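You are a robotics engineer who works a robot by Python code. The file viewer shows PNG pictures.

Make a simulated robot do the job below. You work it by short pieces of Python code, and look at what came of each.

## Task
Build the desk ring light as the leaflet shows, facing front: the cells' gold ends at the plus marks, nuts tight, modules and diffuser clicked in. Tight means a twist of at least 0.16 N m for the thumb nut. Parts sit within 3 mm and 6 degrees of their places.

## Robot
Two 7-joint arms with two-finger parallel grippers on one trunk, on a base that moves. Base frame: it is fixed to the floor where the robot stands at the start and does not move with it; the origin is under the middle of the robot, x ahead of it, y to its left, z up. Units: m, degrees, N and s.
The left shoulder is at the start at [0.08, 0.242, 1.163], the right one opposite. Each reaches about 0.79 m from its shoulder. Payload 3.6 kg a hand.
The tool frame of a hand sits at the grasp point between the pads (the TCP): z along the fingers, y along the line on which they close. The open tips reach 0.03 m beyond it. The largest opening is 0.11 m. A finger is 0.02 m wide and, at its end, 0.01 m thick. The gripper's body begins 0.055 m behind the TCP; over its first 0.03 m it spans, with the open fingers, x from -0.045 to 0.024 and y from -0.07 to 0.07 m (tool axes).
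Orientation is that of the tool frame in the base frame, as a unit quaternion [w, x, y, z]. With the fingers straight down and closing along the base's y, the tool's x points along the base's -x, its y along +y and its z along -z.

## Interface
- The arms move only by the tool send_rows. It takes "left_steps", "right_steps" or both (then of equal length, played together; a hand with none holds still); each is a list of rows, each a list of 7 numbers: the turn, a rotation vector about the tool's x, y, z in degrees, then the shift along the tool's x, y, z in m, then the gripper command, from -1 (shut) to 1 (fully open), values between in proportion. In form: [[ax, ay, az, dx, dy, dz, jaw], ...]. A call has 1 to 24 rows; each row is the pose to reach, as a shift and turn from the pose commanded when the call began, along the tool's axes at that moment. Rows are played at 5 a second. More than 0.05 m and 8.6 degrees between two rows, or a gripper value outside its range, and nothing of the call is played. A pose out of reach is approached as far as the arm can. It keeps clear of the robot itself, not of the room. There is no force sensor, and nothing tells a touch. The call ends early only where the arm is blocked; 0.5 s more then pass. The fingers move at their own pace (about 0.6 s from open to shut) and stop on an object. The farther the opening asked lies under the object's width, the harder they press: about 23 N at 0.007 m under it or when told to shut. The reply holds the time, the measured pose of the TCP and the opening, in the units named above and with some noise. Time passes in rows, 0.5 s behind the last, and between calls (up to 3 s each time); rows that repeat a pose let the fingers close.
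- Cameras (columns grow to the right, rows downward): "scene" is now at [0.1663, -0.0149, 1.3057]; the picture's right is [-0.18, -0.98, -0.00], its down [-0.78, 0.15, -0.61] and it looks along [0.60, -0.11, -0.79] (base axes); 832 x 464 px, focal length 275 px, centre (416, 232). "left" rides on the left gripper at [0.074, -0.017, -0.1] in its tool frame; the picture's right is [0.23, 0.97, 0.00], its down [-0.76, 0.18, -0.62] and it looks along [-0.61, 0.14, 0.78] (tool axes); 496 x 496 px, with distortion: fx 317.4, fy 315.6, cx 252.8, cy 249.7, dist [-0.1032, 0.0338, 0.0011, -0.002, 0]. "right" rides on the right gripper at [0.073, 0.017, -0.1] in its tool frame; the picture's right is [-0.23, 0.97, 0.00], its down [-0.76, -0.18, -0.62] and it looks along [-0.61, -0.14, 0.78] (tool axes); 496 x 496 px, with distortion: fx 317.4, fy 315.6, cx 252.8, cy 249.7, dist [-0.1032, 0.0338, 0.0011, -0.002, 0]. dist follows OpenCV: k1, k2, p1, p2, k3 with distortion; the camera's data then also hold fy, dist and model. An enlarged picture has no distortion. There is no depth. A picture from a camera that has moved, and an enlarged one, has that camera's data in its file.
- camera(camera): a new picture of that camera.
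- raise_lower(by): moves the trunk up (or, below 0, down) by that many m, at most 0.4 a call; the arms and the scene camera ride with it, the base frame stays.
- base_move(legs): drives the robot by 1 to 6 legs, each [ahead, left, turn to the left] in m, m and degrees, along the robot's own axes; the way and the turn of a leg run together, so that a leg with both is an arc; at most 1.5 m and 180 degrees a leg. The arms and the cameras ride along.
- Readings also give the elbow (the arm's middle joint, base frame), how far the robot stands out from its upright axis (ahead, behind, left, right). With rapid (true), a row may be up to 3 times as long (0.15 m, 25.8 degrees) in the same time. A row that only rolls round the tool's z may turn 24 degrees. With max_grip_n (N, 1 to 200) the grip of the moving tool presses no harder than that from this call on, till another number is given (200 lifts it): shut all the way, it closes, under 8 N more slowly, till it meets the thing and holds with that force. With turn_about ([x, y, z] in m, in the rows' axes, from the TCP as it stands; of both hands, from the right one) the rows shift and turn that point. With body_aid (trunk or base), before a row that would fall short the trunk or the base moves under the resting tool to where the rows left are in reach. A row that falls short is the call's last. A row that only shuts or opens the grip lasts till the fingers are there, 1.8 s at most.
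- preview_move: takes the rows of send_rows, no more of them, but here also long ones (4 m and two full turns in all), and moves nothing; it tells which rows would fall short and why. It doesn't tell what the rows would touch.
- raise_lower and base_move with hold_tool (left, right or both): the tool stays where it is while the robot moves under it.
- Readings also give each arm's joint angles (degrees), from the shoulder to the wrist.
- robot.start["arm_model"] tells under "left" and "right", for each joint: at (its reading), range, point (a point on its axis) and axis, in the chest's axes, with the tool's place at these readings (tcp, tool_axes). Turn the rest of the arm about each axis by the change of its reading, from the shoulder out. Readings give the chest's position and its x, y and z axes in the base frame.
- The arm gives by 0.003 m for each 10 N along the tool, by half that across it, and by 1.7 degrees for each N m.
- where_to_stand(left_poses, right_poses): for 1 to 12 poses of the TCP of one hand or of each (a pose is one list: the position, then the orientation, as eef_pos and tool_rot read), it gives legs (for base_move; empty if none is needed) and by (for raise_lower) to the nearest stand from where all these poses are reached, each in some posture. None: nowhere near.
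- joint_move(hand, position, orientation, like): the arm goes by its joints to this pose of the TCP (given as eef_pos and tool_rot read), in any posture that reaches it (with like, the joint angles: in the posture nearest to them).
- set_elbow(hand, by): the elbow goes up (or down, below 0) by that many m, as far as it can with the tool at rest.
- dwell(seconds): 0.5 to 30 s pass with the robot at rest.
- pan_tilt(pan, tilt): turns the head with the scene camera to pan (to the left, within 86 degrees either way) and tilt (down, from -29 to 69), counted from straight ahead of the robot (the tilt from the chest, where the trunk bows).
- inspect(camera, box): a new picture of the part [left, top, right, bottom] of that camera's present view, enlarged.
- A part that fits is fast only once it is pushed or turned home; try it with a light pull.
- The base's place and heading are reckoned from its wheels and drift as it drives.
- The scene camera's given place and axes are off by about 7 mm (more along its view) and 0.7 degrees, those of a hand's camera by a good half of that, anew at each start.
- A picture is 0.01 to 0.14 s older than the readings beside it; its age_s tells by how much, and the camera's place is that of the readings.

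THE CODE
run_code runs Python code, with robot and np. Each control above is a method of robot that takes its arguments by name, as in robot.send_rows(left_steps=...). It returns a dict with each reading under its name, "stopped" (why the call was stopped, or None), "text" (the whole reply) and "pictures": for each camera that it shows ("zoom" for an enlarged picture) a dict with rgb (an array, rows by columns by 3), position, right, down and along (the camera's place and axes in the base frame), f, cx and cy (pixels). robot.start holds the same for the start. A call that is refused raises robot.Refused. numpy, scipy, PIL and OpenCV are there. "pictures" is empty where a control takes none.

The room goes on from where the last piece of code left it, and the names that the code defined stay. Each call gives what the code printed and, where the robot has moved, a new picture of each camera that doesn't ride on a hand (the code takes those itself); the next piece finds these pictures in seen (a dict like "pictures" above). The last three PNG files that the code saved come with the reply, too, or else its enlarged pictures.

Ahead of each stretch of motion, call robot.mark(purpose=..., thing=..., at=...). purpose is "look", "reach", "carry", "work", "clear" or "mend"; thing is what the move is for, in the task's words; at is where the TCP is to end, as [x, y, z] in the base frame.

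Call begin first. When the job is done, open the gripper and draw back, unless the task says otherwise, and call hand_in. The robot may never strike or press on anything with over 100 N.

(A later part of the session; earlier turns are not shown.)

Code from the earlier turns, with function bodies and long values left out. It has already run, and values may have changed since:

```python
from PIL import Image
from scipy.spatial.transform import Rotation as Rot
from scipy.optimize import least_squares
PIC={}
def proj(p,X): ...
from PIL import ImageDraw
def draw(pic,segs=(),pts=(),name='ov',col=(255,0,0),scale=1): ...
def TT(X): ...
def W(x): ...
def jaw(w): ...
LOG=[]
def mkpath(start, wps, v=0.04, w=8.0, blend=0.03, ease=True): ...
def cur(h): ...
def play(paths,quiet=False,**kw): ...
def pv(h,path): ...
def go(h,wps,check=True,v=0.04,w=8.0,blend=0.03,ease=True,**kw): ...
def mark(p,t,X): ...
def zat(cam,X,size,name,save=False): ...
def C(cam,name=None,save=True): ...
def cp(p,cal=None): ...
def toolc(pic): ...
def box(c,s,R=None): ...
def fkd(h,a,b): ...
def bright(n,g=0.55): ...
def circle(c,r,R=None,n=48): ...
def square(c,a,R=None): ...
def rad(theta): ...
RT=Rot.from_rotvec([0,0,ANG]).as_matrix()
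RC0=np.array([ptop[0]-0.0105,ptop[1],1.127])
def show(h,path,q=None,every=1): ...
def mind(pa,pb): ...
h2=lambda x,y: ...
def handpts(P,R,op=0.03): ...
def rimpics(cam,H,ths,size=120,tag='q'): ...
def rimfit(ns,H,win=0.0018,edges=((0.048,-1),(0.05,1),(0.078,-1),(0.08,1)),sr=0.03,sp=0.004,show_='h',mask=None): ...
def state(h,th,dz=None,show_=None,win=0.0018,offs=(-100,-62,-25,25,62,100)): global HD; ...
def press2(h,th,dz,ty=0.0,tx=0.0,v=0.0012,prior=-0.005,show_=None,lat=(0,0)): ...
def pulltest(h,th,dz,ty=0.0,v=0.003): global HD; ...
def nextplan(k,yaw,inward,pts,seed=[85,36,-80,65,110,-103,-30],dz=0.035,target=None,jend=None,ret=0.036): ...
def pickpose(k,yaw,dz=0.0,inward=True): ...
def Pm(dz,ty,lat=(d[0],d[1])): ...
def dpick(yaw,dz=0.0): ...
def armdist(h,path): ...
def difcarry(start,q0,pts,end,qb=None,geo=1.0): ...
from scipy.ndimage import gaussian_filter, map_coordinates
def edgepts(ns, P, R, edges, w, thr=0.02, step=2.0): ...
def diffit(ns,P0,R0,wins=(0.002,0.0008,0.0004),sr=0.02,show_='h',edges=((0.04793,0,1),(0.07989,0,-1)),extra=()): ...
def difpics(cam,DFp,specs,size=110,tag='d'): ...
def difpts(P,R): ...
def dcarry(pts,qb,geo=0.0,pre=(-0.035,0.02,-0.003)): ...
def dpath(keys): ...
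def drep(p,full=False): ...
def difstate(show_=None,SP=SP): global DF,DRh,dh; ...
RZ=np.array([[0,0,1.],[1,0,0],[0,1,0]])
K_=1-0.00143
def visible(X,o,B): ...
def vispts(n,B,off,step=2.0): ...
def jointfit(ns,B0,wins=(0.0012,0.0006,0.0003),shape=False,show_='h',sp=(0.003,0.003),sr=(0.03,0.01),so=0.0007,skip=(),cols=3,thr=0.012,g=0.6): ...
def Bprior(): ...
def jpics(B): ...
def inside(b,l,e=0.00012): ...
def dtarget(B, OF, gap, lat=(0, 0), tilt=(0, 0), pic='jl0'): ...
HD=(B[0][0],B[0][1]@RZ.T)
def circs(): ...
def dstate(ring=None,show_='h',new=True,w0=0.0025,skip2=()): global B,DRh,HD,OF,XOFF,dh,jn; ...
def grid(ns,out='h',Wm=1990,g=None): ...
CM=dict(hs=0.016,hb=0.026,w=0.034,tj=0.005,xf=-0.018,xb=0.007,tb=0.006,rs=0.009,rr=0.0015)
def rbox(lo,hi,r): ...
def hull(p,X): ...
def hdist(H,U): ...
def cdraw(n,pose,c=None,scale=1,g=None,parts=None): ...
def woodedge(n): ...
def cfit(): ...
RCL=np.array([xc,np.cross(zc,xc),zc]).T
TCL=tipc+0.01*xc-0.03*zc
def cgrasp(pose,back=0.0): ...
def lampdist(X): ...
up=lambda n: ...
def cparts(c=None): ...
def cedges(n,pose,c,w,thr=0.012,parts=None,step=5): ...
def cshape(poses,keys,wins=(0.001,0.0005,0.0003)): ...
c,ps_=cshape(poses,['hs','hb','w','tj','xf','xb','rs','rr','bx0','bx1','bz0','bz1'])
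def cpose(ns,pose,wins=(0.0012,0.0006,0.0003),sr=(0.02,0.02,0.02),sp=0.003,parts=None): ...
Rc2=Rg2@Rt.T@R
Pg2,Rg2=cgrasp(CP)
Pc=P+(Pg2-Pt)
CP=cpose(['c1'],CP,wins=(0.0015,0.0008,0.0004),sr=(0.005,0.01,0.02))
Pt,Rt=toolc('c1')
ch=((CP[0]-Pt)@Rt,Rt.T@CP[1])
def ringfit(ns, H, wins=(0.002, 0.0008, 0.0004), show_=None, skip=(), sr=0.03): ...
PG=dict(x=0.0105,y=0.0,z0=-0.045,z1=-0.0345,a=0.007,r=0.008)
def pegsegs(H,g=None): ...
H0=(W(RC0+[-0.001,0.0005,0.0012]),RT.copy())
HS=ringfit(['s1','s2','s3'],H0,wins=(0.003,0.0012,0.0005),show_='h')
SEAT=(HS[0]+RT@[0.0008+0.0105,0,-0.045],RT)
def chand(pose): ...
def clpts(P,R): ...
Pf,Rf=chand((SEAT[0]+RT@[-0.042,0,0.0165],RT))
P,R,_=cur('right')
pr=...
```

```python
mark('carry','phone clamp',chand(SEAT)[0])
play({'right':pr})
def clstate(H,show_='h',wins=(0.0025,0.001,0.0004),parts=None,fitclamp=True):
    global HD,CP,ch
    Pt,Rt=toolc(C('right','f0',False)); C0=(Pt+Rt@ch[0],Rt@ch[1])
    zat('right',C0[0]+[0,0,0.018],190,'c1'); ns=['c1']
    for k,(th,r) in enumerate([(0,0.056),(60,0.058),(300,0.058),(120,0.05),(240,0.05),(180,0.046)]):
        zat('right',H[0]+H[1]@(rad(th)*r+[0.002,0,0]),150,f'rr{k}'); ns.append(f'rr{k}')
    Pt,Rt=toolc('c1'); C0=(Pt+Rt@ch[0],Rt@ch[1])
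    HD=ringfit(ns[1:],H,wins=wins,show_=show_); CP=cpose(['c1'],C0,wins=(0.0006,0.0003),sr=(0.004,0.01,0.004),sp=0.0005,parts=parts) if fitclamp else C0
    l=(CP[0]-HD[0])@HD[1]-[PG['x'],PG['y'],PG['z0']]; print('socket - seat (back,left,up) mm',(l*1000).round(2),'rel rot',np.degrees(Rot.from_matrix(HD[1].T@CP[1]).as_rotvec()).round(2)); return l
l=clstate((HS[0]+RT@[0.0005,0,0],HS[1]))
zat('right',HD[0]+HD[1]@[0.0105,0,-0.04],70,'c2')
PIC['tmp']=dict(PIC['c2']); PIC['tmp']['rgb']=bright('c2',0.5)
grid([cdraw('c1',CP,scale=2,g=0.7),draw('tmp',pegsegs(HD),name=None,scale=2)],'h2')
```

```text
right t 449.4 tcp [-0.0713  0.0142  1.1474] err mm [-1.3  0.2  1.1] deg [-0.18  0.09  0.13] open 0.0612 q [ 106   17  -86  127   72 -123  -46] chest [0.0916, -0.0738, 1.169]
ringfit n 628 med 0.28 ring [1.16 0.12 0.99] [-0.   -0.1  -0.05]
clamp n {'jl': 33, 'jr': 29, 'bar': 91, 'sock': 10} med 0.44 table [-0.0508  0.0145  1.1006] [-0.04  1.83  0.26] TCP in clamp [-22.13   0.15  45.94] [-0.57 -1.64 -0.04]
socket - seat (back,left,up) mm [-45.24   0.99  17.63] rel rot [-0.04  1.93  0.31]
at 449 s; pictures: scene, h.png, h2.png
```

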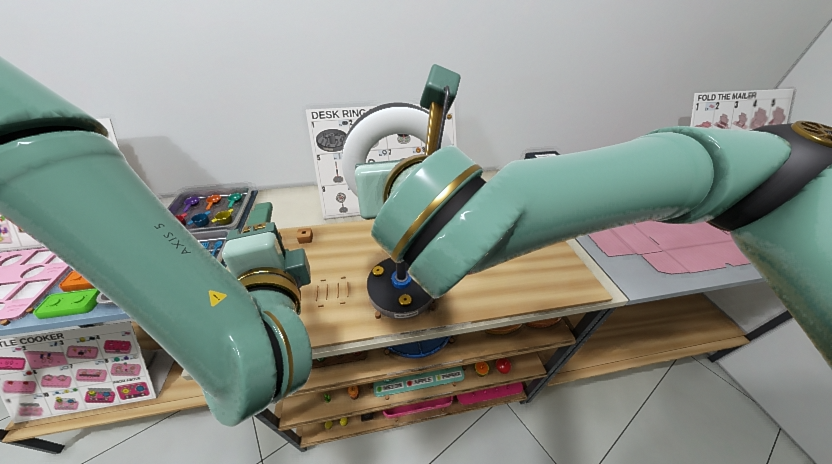

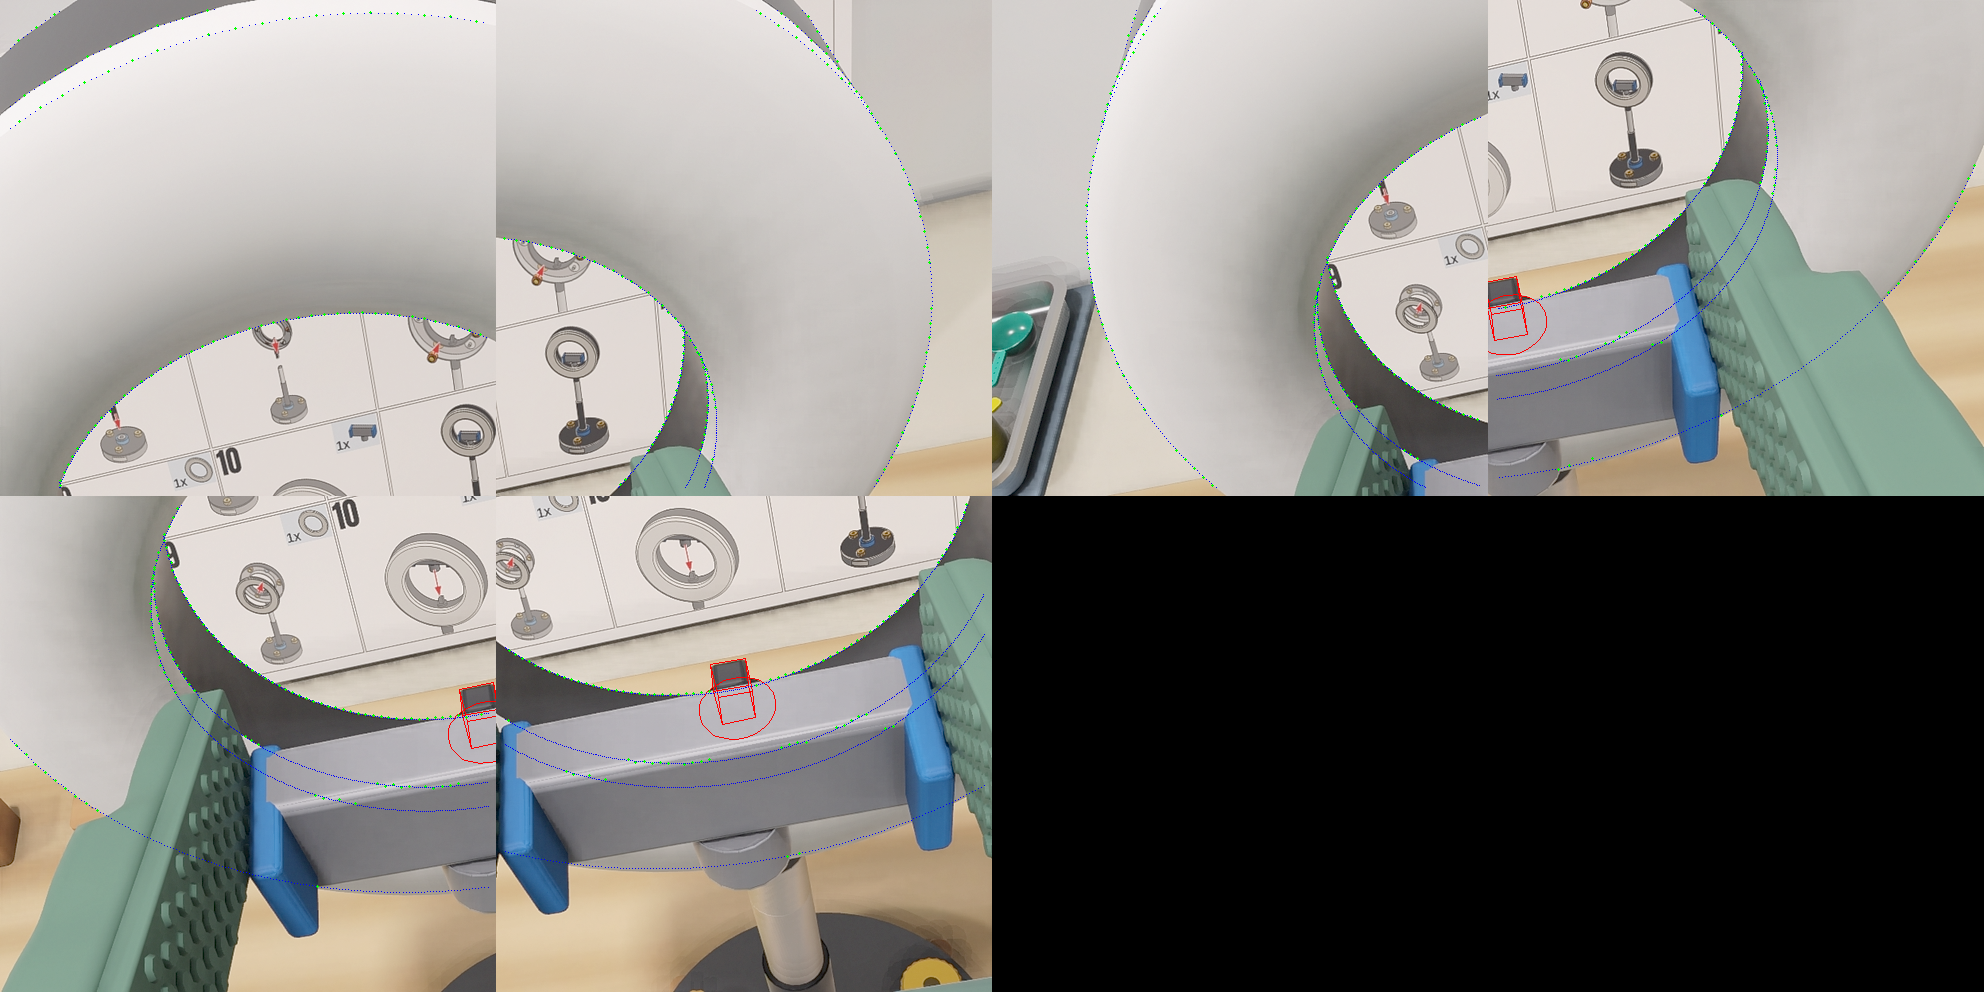

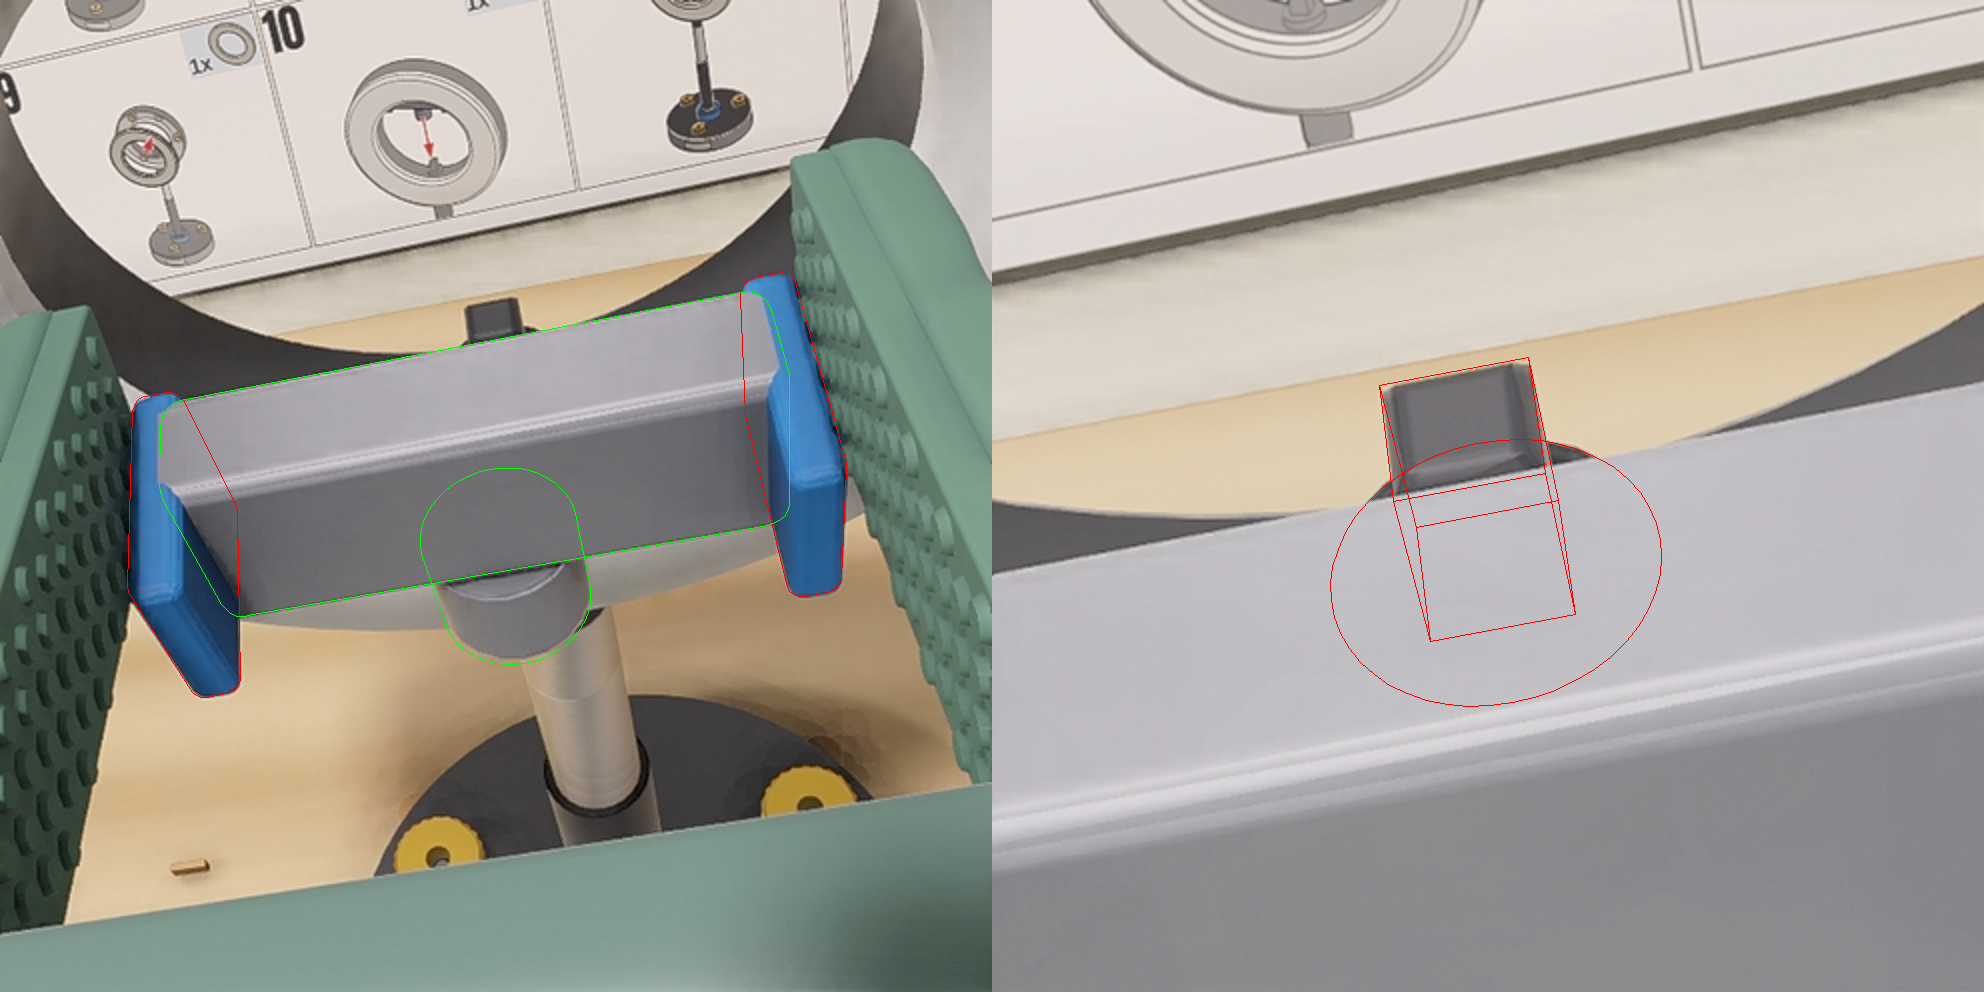

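```python
Pt,Rt=toolc('c1'); C0=(Pt+Rt@ch[0],Rt@ch[1])
zat('right',C0[0]+[0,0,0.006],70,'c3'); zat('left',C0[0]+[0,0,0.018],110,'c4')
grid([cdraw('c1',C0,scale=2,g=0.8),cdraw('c3',C0,scale=2,g=0.8),cdraw('c4',C0,scale=2,g=0.8),Image.fromarray(C('left')['rgb']).resize((992,992))])
```

```text
Traceback (most recent call last):
  File "code291", line 2, in <module>
    zat('right',C0[0]+[0,0,0.006],70,'c3'); zat('left',C0[0]+[0,0,0.018],110,'c4')
    ~~~^^^^^^^^^^^^^^^^^^^^^^^^^^^^^^^^^^^
  File "code30", line 3, in zat
    p=C(cam); u=proj(cp(p),X)[0]; Wd,Ht=p['rgb'].shape[1::-1]
                     ~~^^^
  File "code32", line 87, in cp
    q['position']=C0+Rs@(pos-C0)+[s[0],s[1],0]; q['right'],q['down'],q['along']=(Rs@R2).T
                         ~~~^~~
ValueError: setting an array element with a sequence. The requested array has an inhomogeneous shape after 2 dimensions. The detected shape was (2, 3) + inhomogeneous part.
at 449 s; pictures: none, as the robot has not moved
```

```python
C0=np.array([0.5,-0.28,0])
Pt,Rt=toolc('c1'); Cq=(Pt+Rt@ch[0],Rt@ch[1])
zat('right',Cq[0]+[0,0,0.006],70,'c3'); zat('left',Cq[0]+[0,0,0.018],110,'c4')
grid([cdraw('c1',Cq,scale=2,g=0.8),cdraw('c3',Cq,scale=2,g=0.8),cdraw('c4',Cq,scale=2,g=0.8),Image.fromarray(C('left')['rgb']).resize((992,992))])
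```

```text
at 449 s; pictures: h.png
```

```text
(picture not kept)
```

```python
Hq=rimfit(['q170','q208','q245','q295','q332'],(W(RC0+[-0.0012,0.00006,0.0017]),RT@Rot.from_rotvec(np.radians([0,0.38,0.03])).as_matrix()),show_=None)
VW=[('s3',HS),('c2',HD),('q170',Hq)]
def pegparts(g):
    a=g['a']/2; sq=lambda h,z:[[g['x']+i*h,g['y']+j*h,z] for i in(-1,1) for j in(-1,1)]; an=np.arange(48)*np.pi/24
    return dict(peg=np.array(sq(a,g['z0'])+sq(a,g['z1']-g['ch'])+sq(a-g['ch'],g['z1'])),boss=np.vstack([np.c_[g['x']+g['r']*np.cos(an),g['y']+g['r']*np.sin(an),0*an+z] for z in(g['z0'],-0.048)]))
PG.update(ch=0.001,z1=-0.0338,z0=-0.0445,y=-0.0001,a=0.0068)
def pegdraw(n,H,g,size=None,sc=2):
    im=Image.fromarray(bright(n,0.5)); im=im.resize((im.width*sc,im.height*sc),Image.BICUBIC); d=ImageDraw.Draw(im); pp=pegparts(g)
    Hh=(hull(cp(n),H[0]+pp['peg']@H[1].T)+0.5)*sc-0.5; d.line([tuple(u) for u in np.vstack([Hh,Hh[:1]])],fill=(255,0,0))
    for S_ in circle(H[0]+H[1]@[g['x'],g['y'],g['z0']],g['r'],H[1])+square(H[0]+H[1]@[g['x'],g['y'],g['z1']],g['a']-2*g['ch'],H[1]): d.line([tuple(u) for u in (proj(cp(n),S_)+0.5)*sc-0.5],fill=(0,255,0))
    u=(proj(cp(n),H[0]+H[1]@[g['x'],g['y'],-0.041])[0]+0.5)*sc; return im.crop((int(u[0])-320,int(u[1])-320,int(u[0])+320,int(u[1])+320))
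grid([pegdraw(n,H,PG) for n,H in VW])
```

```text
rimfit n 254 med 0.31 ring [-1.2   0.05  1.7 ] [0.   0.37 0.04]
at 449 s; pictures: h.png
```

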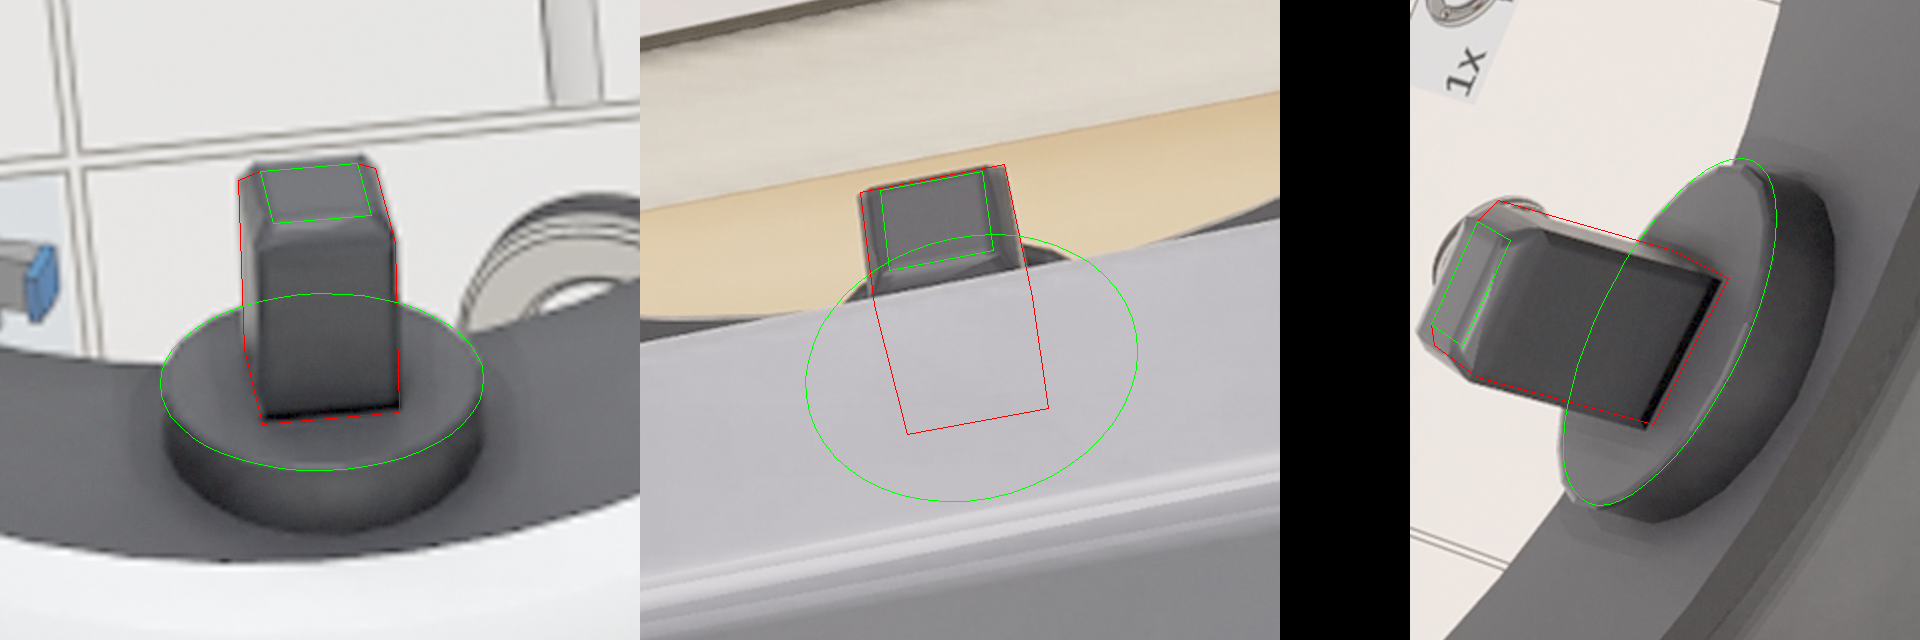

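```python
PG.update(x=0.0100,z1=-0.0331,z0=-0.0441,y=-0.0001,a=0.0066,ch=0.0008)
grid([pegdraw(n,H,PG) for n,H in VW])
Rch=RCL.T@Rot.from_rotvec([0,np.radians(-0.05),0]).as_matrix(); print(ch[0]*1000,np.degrees(Rot.from_matrix(Rch.T@ch[1]).as_rotvec()).round(2))
```

```text
[-36.3691  -0.2442  36.0736] [ 0.39  0.   -0.01]
at 449 s; pictures: h.png
```

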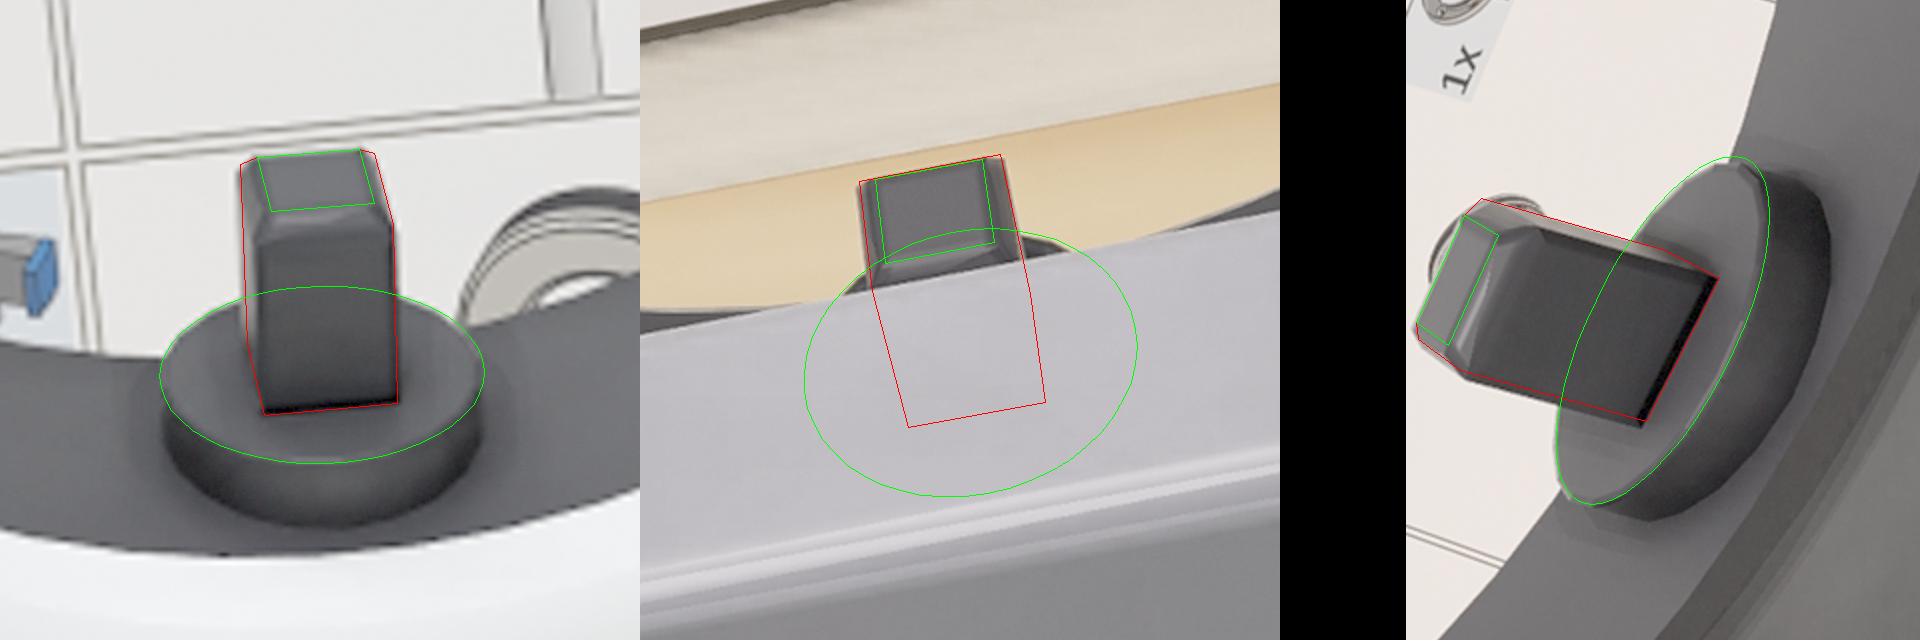

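```python
ch=(ch[0]+[0,0.0001,0],Rch@Rot.from_rotvec([np.radians(0.15),0,0]).as_matrix())
def fingerpts(op):
    L=[]
    for s in(-1,1):
        for x in(-0.01,0.01):
            for z in np.arange(0.03,-0.03,-0.001): L.append([x,s*(op/2+(0.01 if z>0.0006 else 0.0135)),z])
    return np.array(L)
def ringclear(X,H):
    l=(X-H[0])@H[1]; r=np.hypot(l[:,1],l[:,2]); rr=np.linspace(0.048,0.08,33)
    prof=np.vstack([np.c_[np.linspace(-0.006,0.018,49),np.full(49,0.048)],np.c_[-0.006-0.003*(1-((rr-0.064)/0.016)**2),rr]])
    d=np.linalg.norm(np.c_[l[:,0],r][:,None]-prof[None],axis=2).min(1); ins=(r>0.048)&(l[:,0]>-0.006-0.003*(1-((r-0.064)/0.016)**2))&(l[:,0]<0.018)
    return np.where(ins,-d,d).min()
def seatpose(H,d,pitch=0.0,yaw=0.0): return H[0]+H[1]@(np.array([PG['x'],PG['y'],PG['z0']])+d),H[1]@Rot.from_rotvec(np.radians([0,pitch,yaw])).as_matrix()
def ccmd(pose,pic='c1'):
    Pt,Rt=toolc(pic); P,R,J=cur('right'); P2,R2=chand(pose); return P+(P2-Pt),R2@Rt.T@R,J
for d_,pt_,op in(((-0.02,0,0.0145),-5,0.0612),((-0.01,0,0.0135),-5,0.0612),((0,0,0.013),-5,0.0612),((0,0,0.013),0,0.0612),((0,0,0.009),-3,0.0612),((0,0,0.006),0,0.0612),((0,0,0),0,0.0612),((0,0,0),0,0.066),((-0.01,0,0.002),0,0.066)):
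    P,R=chand(seatpose(HD,d_,pt_)); print(d_,pt_,op,'fingers',round(1000*ringclear(P+fingerpts(op)@R.T,HD),1),'clamp',round(1000*ringclear(clpts(P,R),HD),1))
Pt,Rt=toolc('c1'); print((((Pt+Rt@ch[0])-seatpose(HD,(0,0,0))[0])@HD[1]*1000).round(2))
```

```text
(-0.02, 0, 0.0145) -5 0.0612 fingers 3.7 clamp 14.8
(-0.01, 0, 0.0135) -5 0.0612 fingers 3.0 clamp 14.4
(0, 0, 0.013) -5 0.0612 fingers 2.0 clamp 13.5
(0, 0, 0.013) 0 0.0612 fingers 0.6 clamp 14.0
(0, 0, 0.009) -3 0.0612 fingers 3.3 clamp 11.7
(0, 0, 0.006) 0 0.0612 fingers 2.0 clamp 9.1
(0, 0, 0) 0 0.0612 fingers 3.0 clamp 3.2
(0, 0, 0) 0 0.066 fingers 1.6 clamp 3.2
(-0.01, 0, 0.002) 0 0.066 fingers 2.3 clamp 5.1
[-44.09   0.91  16.77]
at 449 s; pictures: none, as the robot has not moved
```

```python
T1=ccmd(seatpose(HD,(-0.02,0,0.0145),-5)); T2=ccmd(seatpose(HD,(0,0,0.0132),-5))
mark('carry','phone clamp',chand(seatpose(HD,(0,0,0)))[0])
go('right',[T1+(0.008,),T2+(0.004,)],check=False,blend=0.006,w=2.0)
def cllook(H=None,wins=(0.002,0.0008,0.0004)):
    l=clstate(H or HD,show_='h2',fitclamp=False,wins=wins)
    zat('right',HD[0]+HD[1]@[0.008,0,-0.038],70,'c2'); PIC['tmp']=dict(PIC['c2']); PIC['tmp']['rgb']=bright('c2',0.55)
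    im=cdraw('tmp',CP,scale=2,parts=['sock']); d=ImageDraw.Draw(im)
    for S_ in pegsegs(HD): d.line([tuple(u) for u in (proj(cp('c2'),S_)+0.5)*2-0.5],fill=(255,0,0))
    grid([cdraw('c1',CP,scale=2,g=0.7),im],'h'); return l
l=cllook()
```

```text
right t 451.7 tcp [-0.0314  0.0144  1.1416] err mm [-1.4  1.6  0.9] deg [-0.24  0.    0.19] open 0.0612 q [ 104   18  -89  121   57 -113  -52] chest [0.0917, -0.0741, 1.169]
ringfit n 396 med 0.26 ring [1.05 0.78 0.93] [-0.   -0.05 -0.07]
socket - seat (back,left,up) mm [ 0.53  0.02 13.42] rel rot [-0.04 -5.17  0.11]
at 452 s; pictures: scene, h2.png, h.png
```

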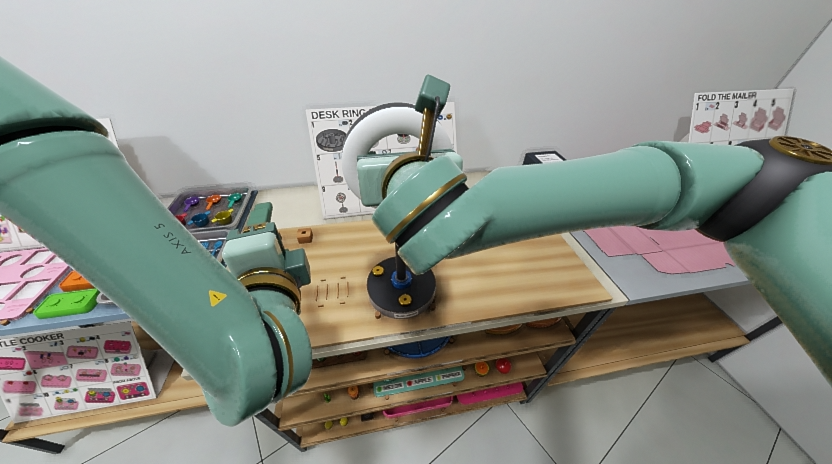

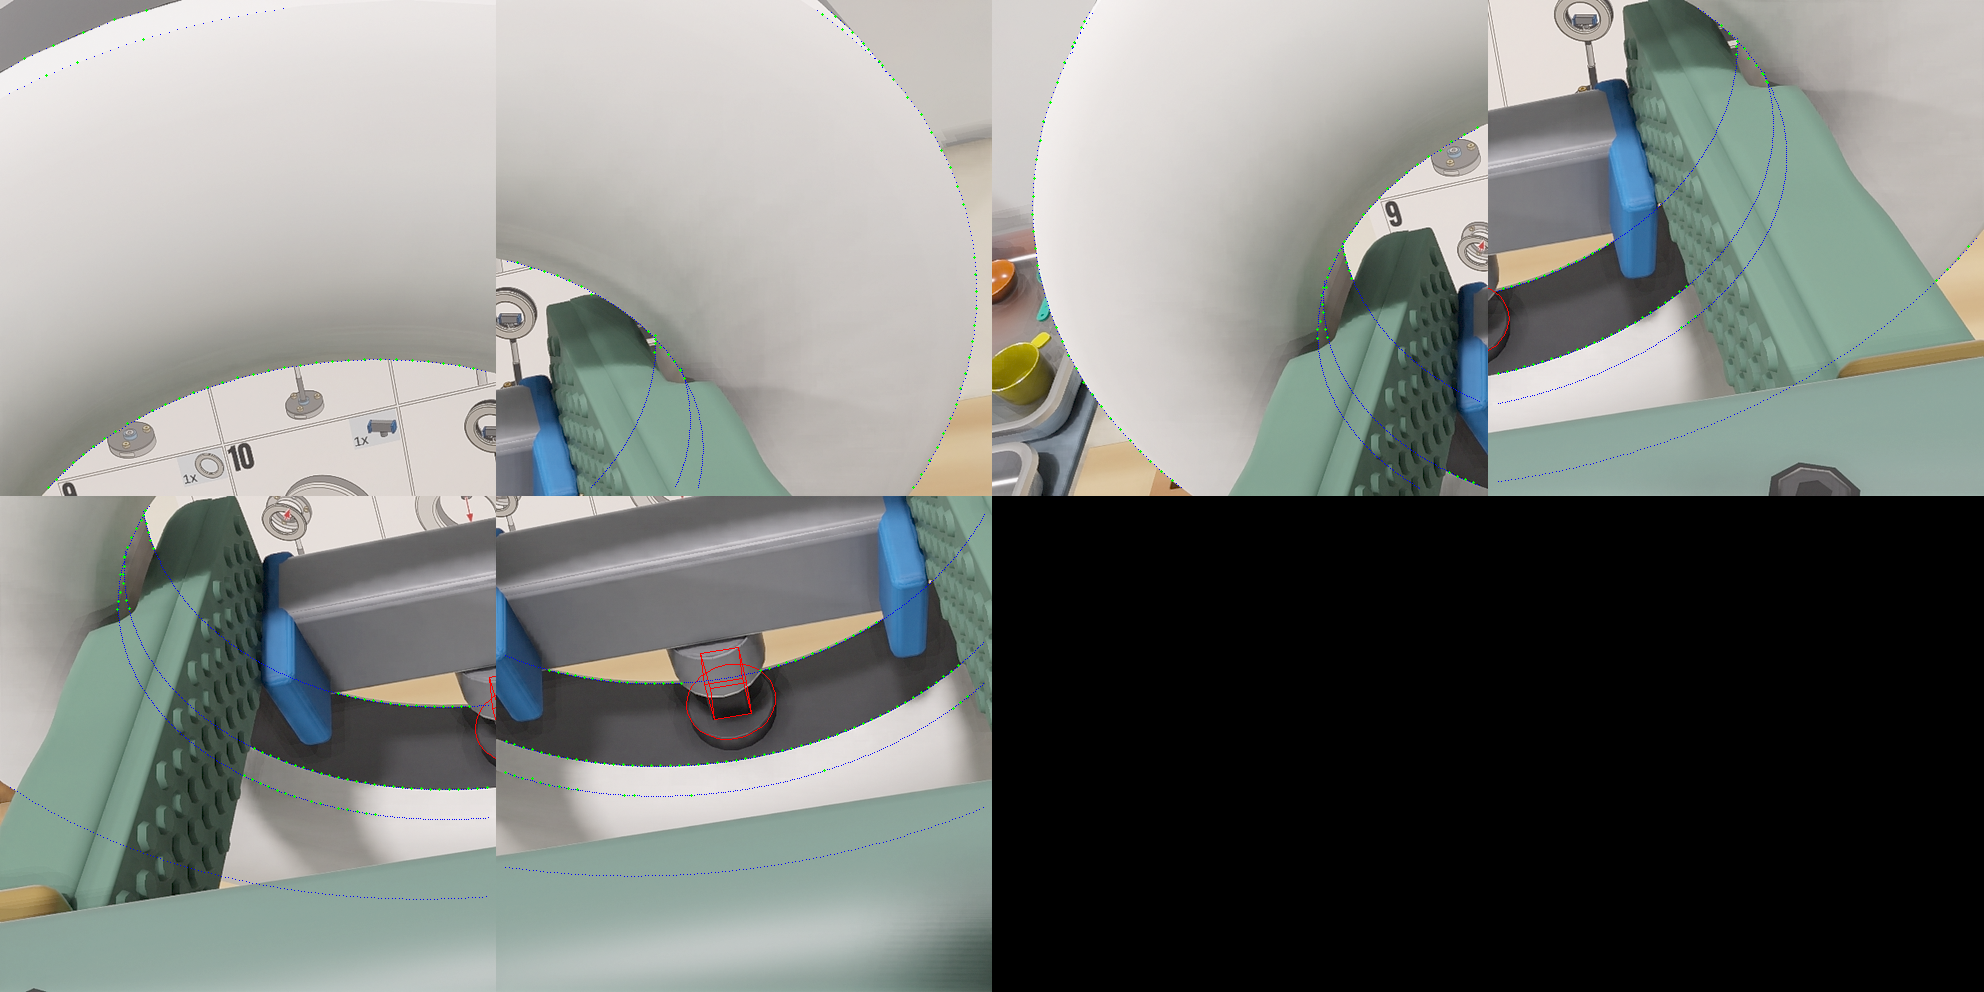

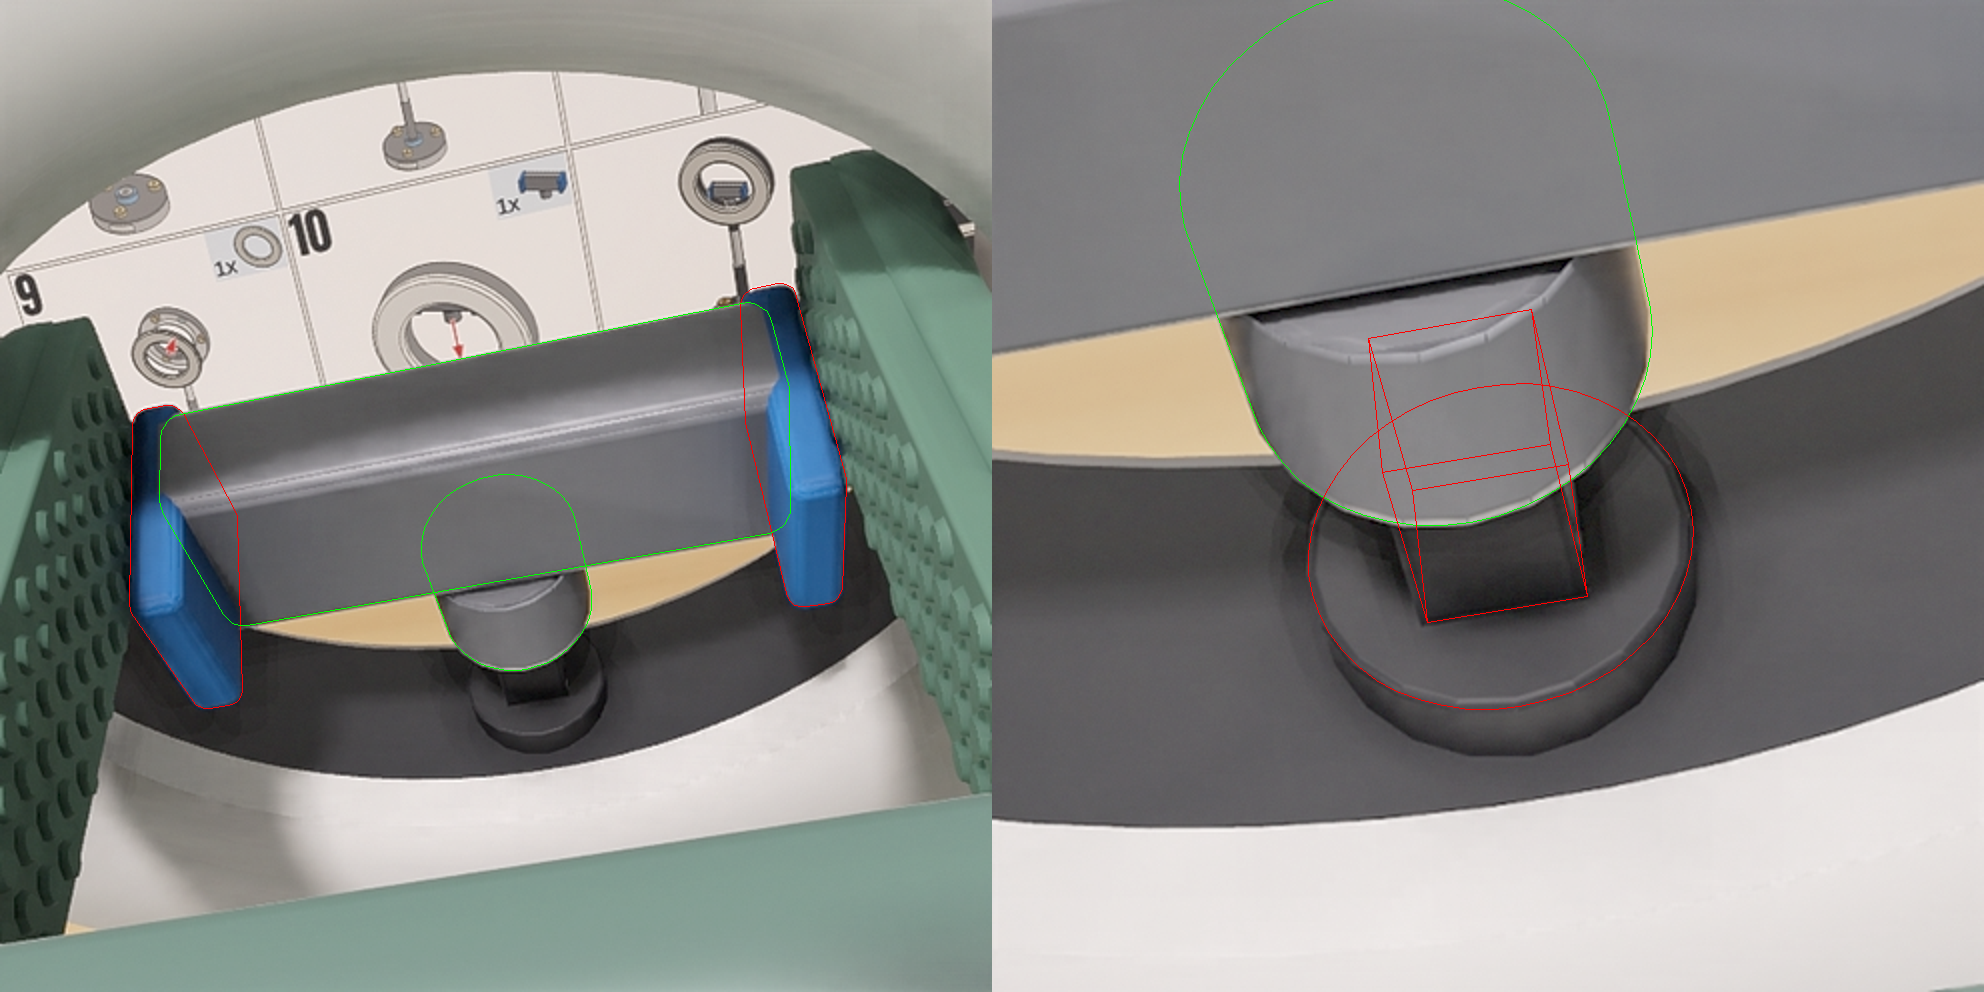

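```python
wp=[ccmd(seatpose(HD,(0,0,z),p_))+(0.0013,) for z,p_ in((0.0118,-4),(0.009,-2),(0.0065,0),(0.0025,0))]
go('right',wp,check=False,blend=0.001,w=1.2)
l=cllook()
```

```text
right t 453.7 tcp [-0.0274  0.0137  1.1337] err mm [-1.   0.9  1.8] deg [-0.2   0.06 -0.14] open 0.0612 q [ 104   17  -88  119   62 -112  -54] chest [0.0919, -0.0742, 1.1689]
ringfit n 406 med 0.24 ring [ 0.6  -0.66  1.33] [-0.   -0.03  0.8 ]
socket - seat (back,left,up) mm [ 0.13 -0.11  2.7 ] rel rot [ 0.01  0.1  -1.27]
at 454 s; pictures: scene, h2.png, h.png
```

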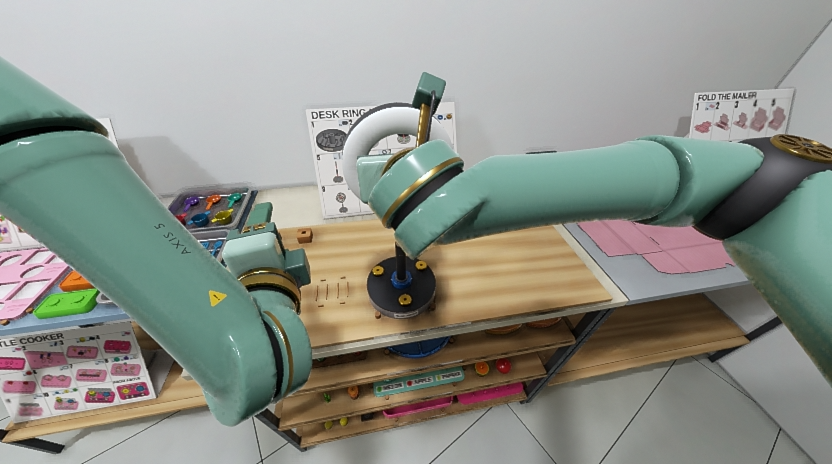

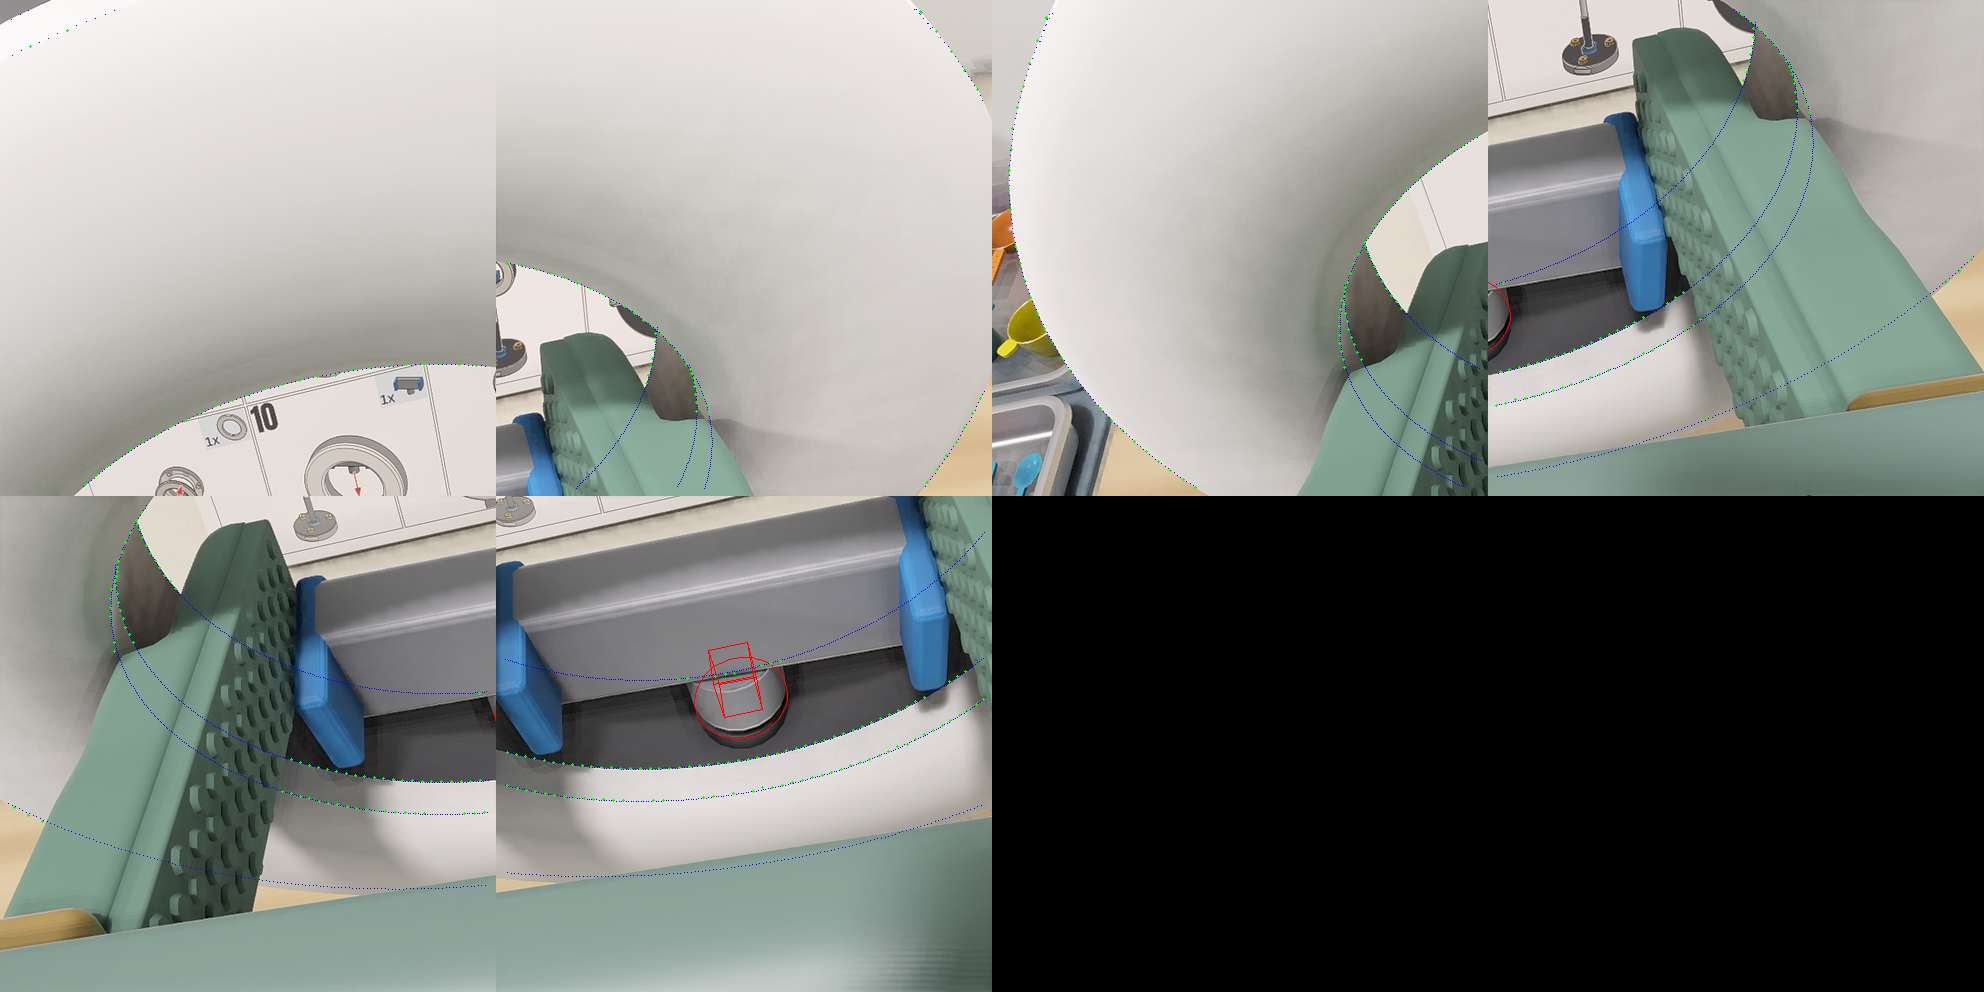

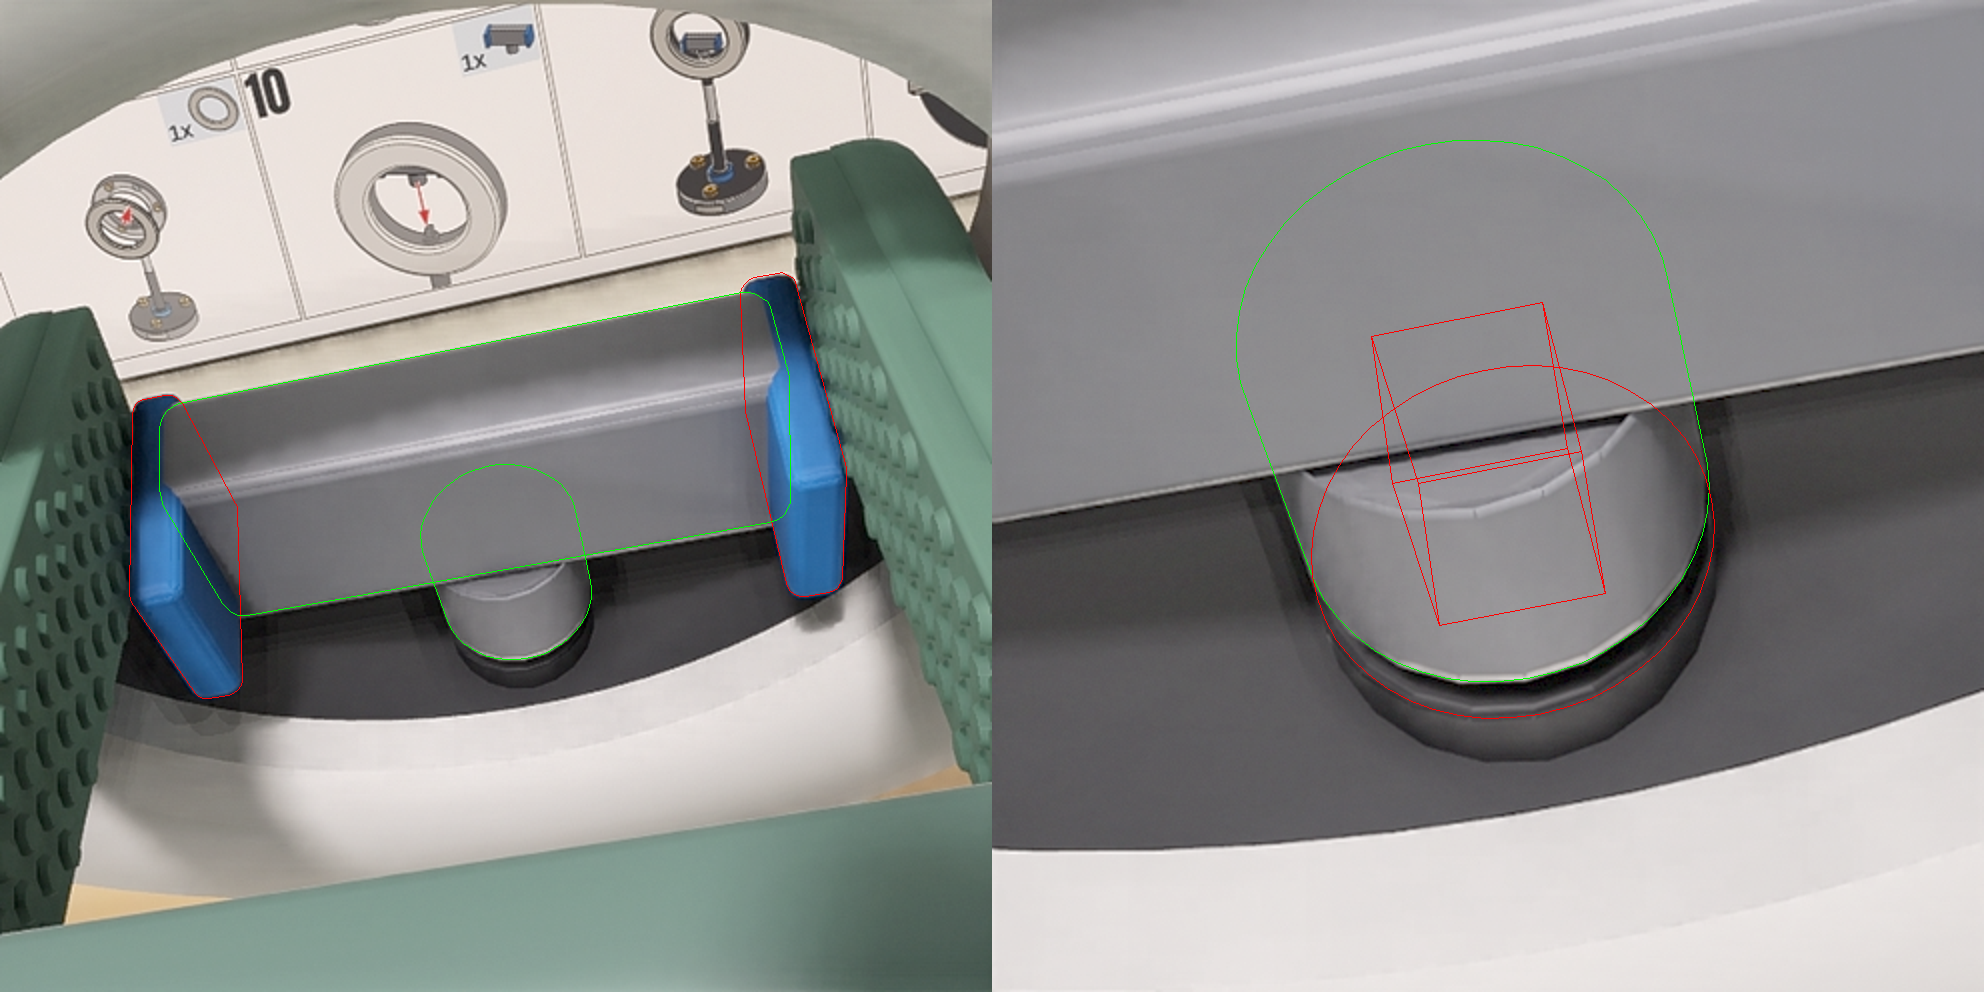

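```python
T2=ccmd(seatpose(HD,(0,0.0002,-0.0011),0,-0.6)); mark('work','phone clamp',T2[0])
go('right',[T2],check=False,v=0.001)
print(fkd('right',LOG[-2],LOG[-1]).round(2))
l=cllook()
```

```text
right t 454.9 tcp [-0.0278  0.0141  1.1297] err mm [-1.1  1.3  1.6] deg [-0.21 -0.04 -0.13] open 0.0612 q [ 104   17  -88  119   61 -112  -54] chest [0.0915, -0.074, 1.1691]
[-0.33  1.13 -3.49]
ringfit n 410 med 0.26 ring [1.07 0.11 0.85] [ 0.  -0.2  0.9]
socket - seat (back,left,up) mm [-0.11  0.02 -0.05] rel rot [-0.02  0.12 -0.74]
at 455 s; pictures: scene, h2.png, h.png
```

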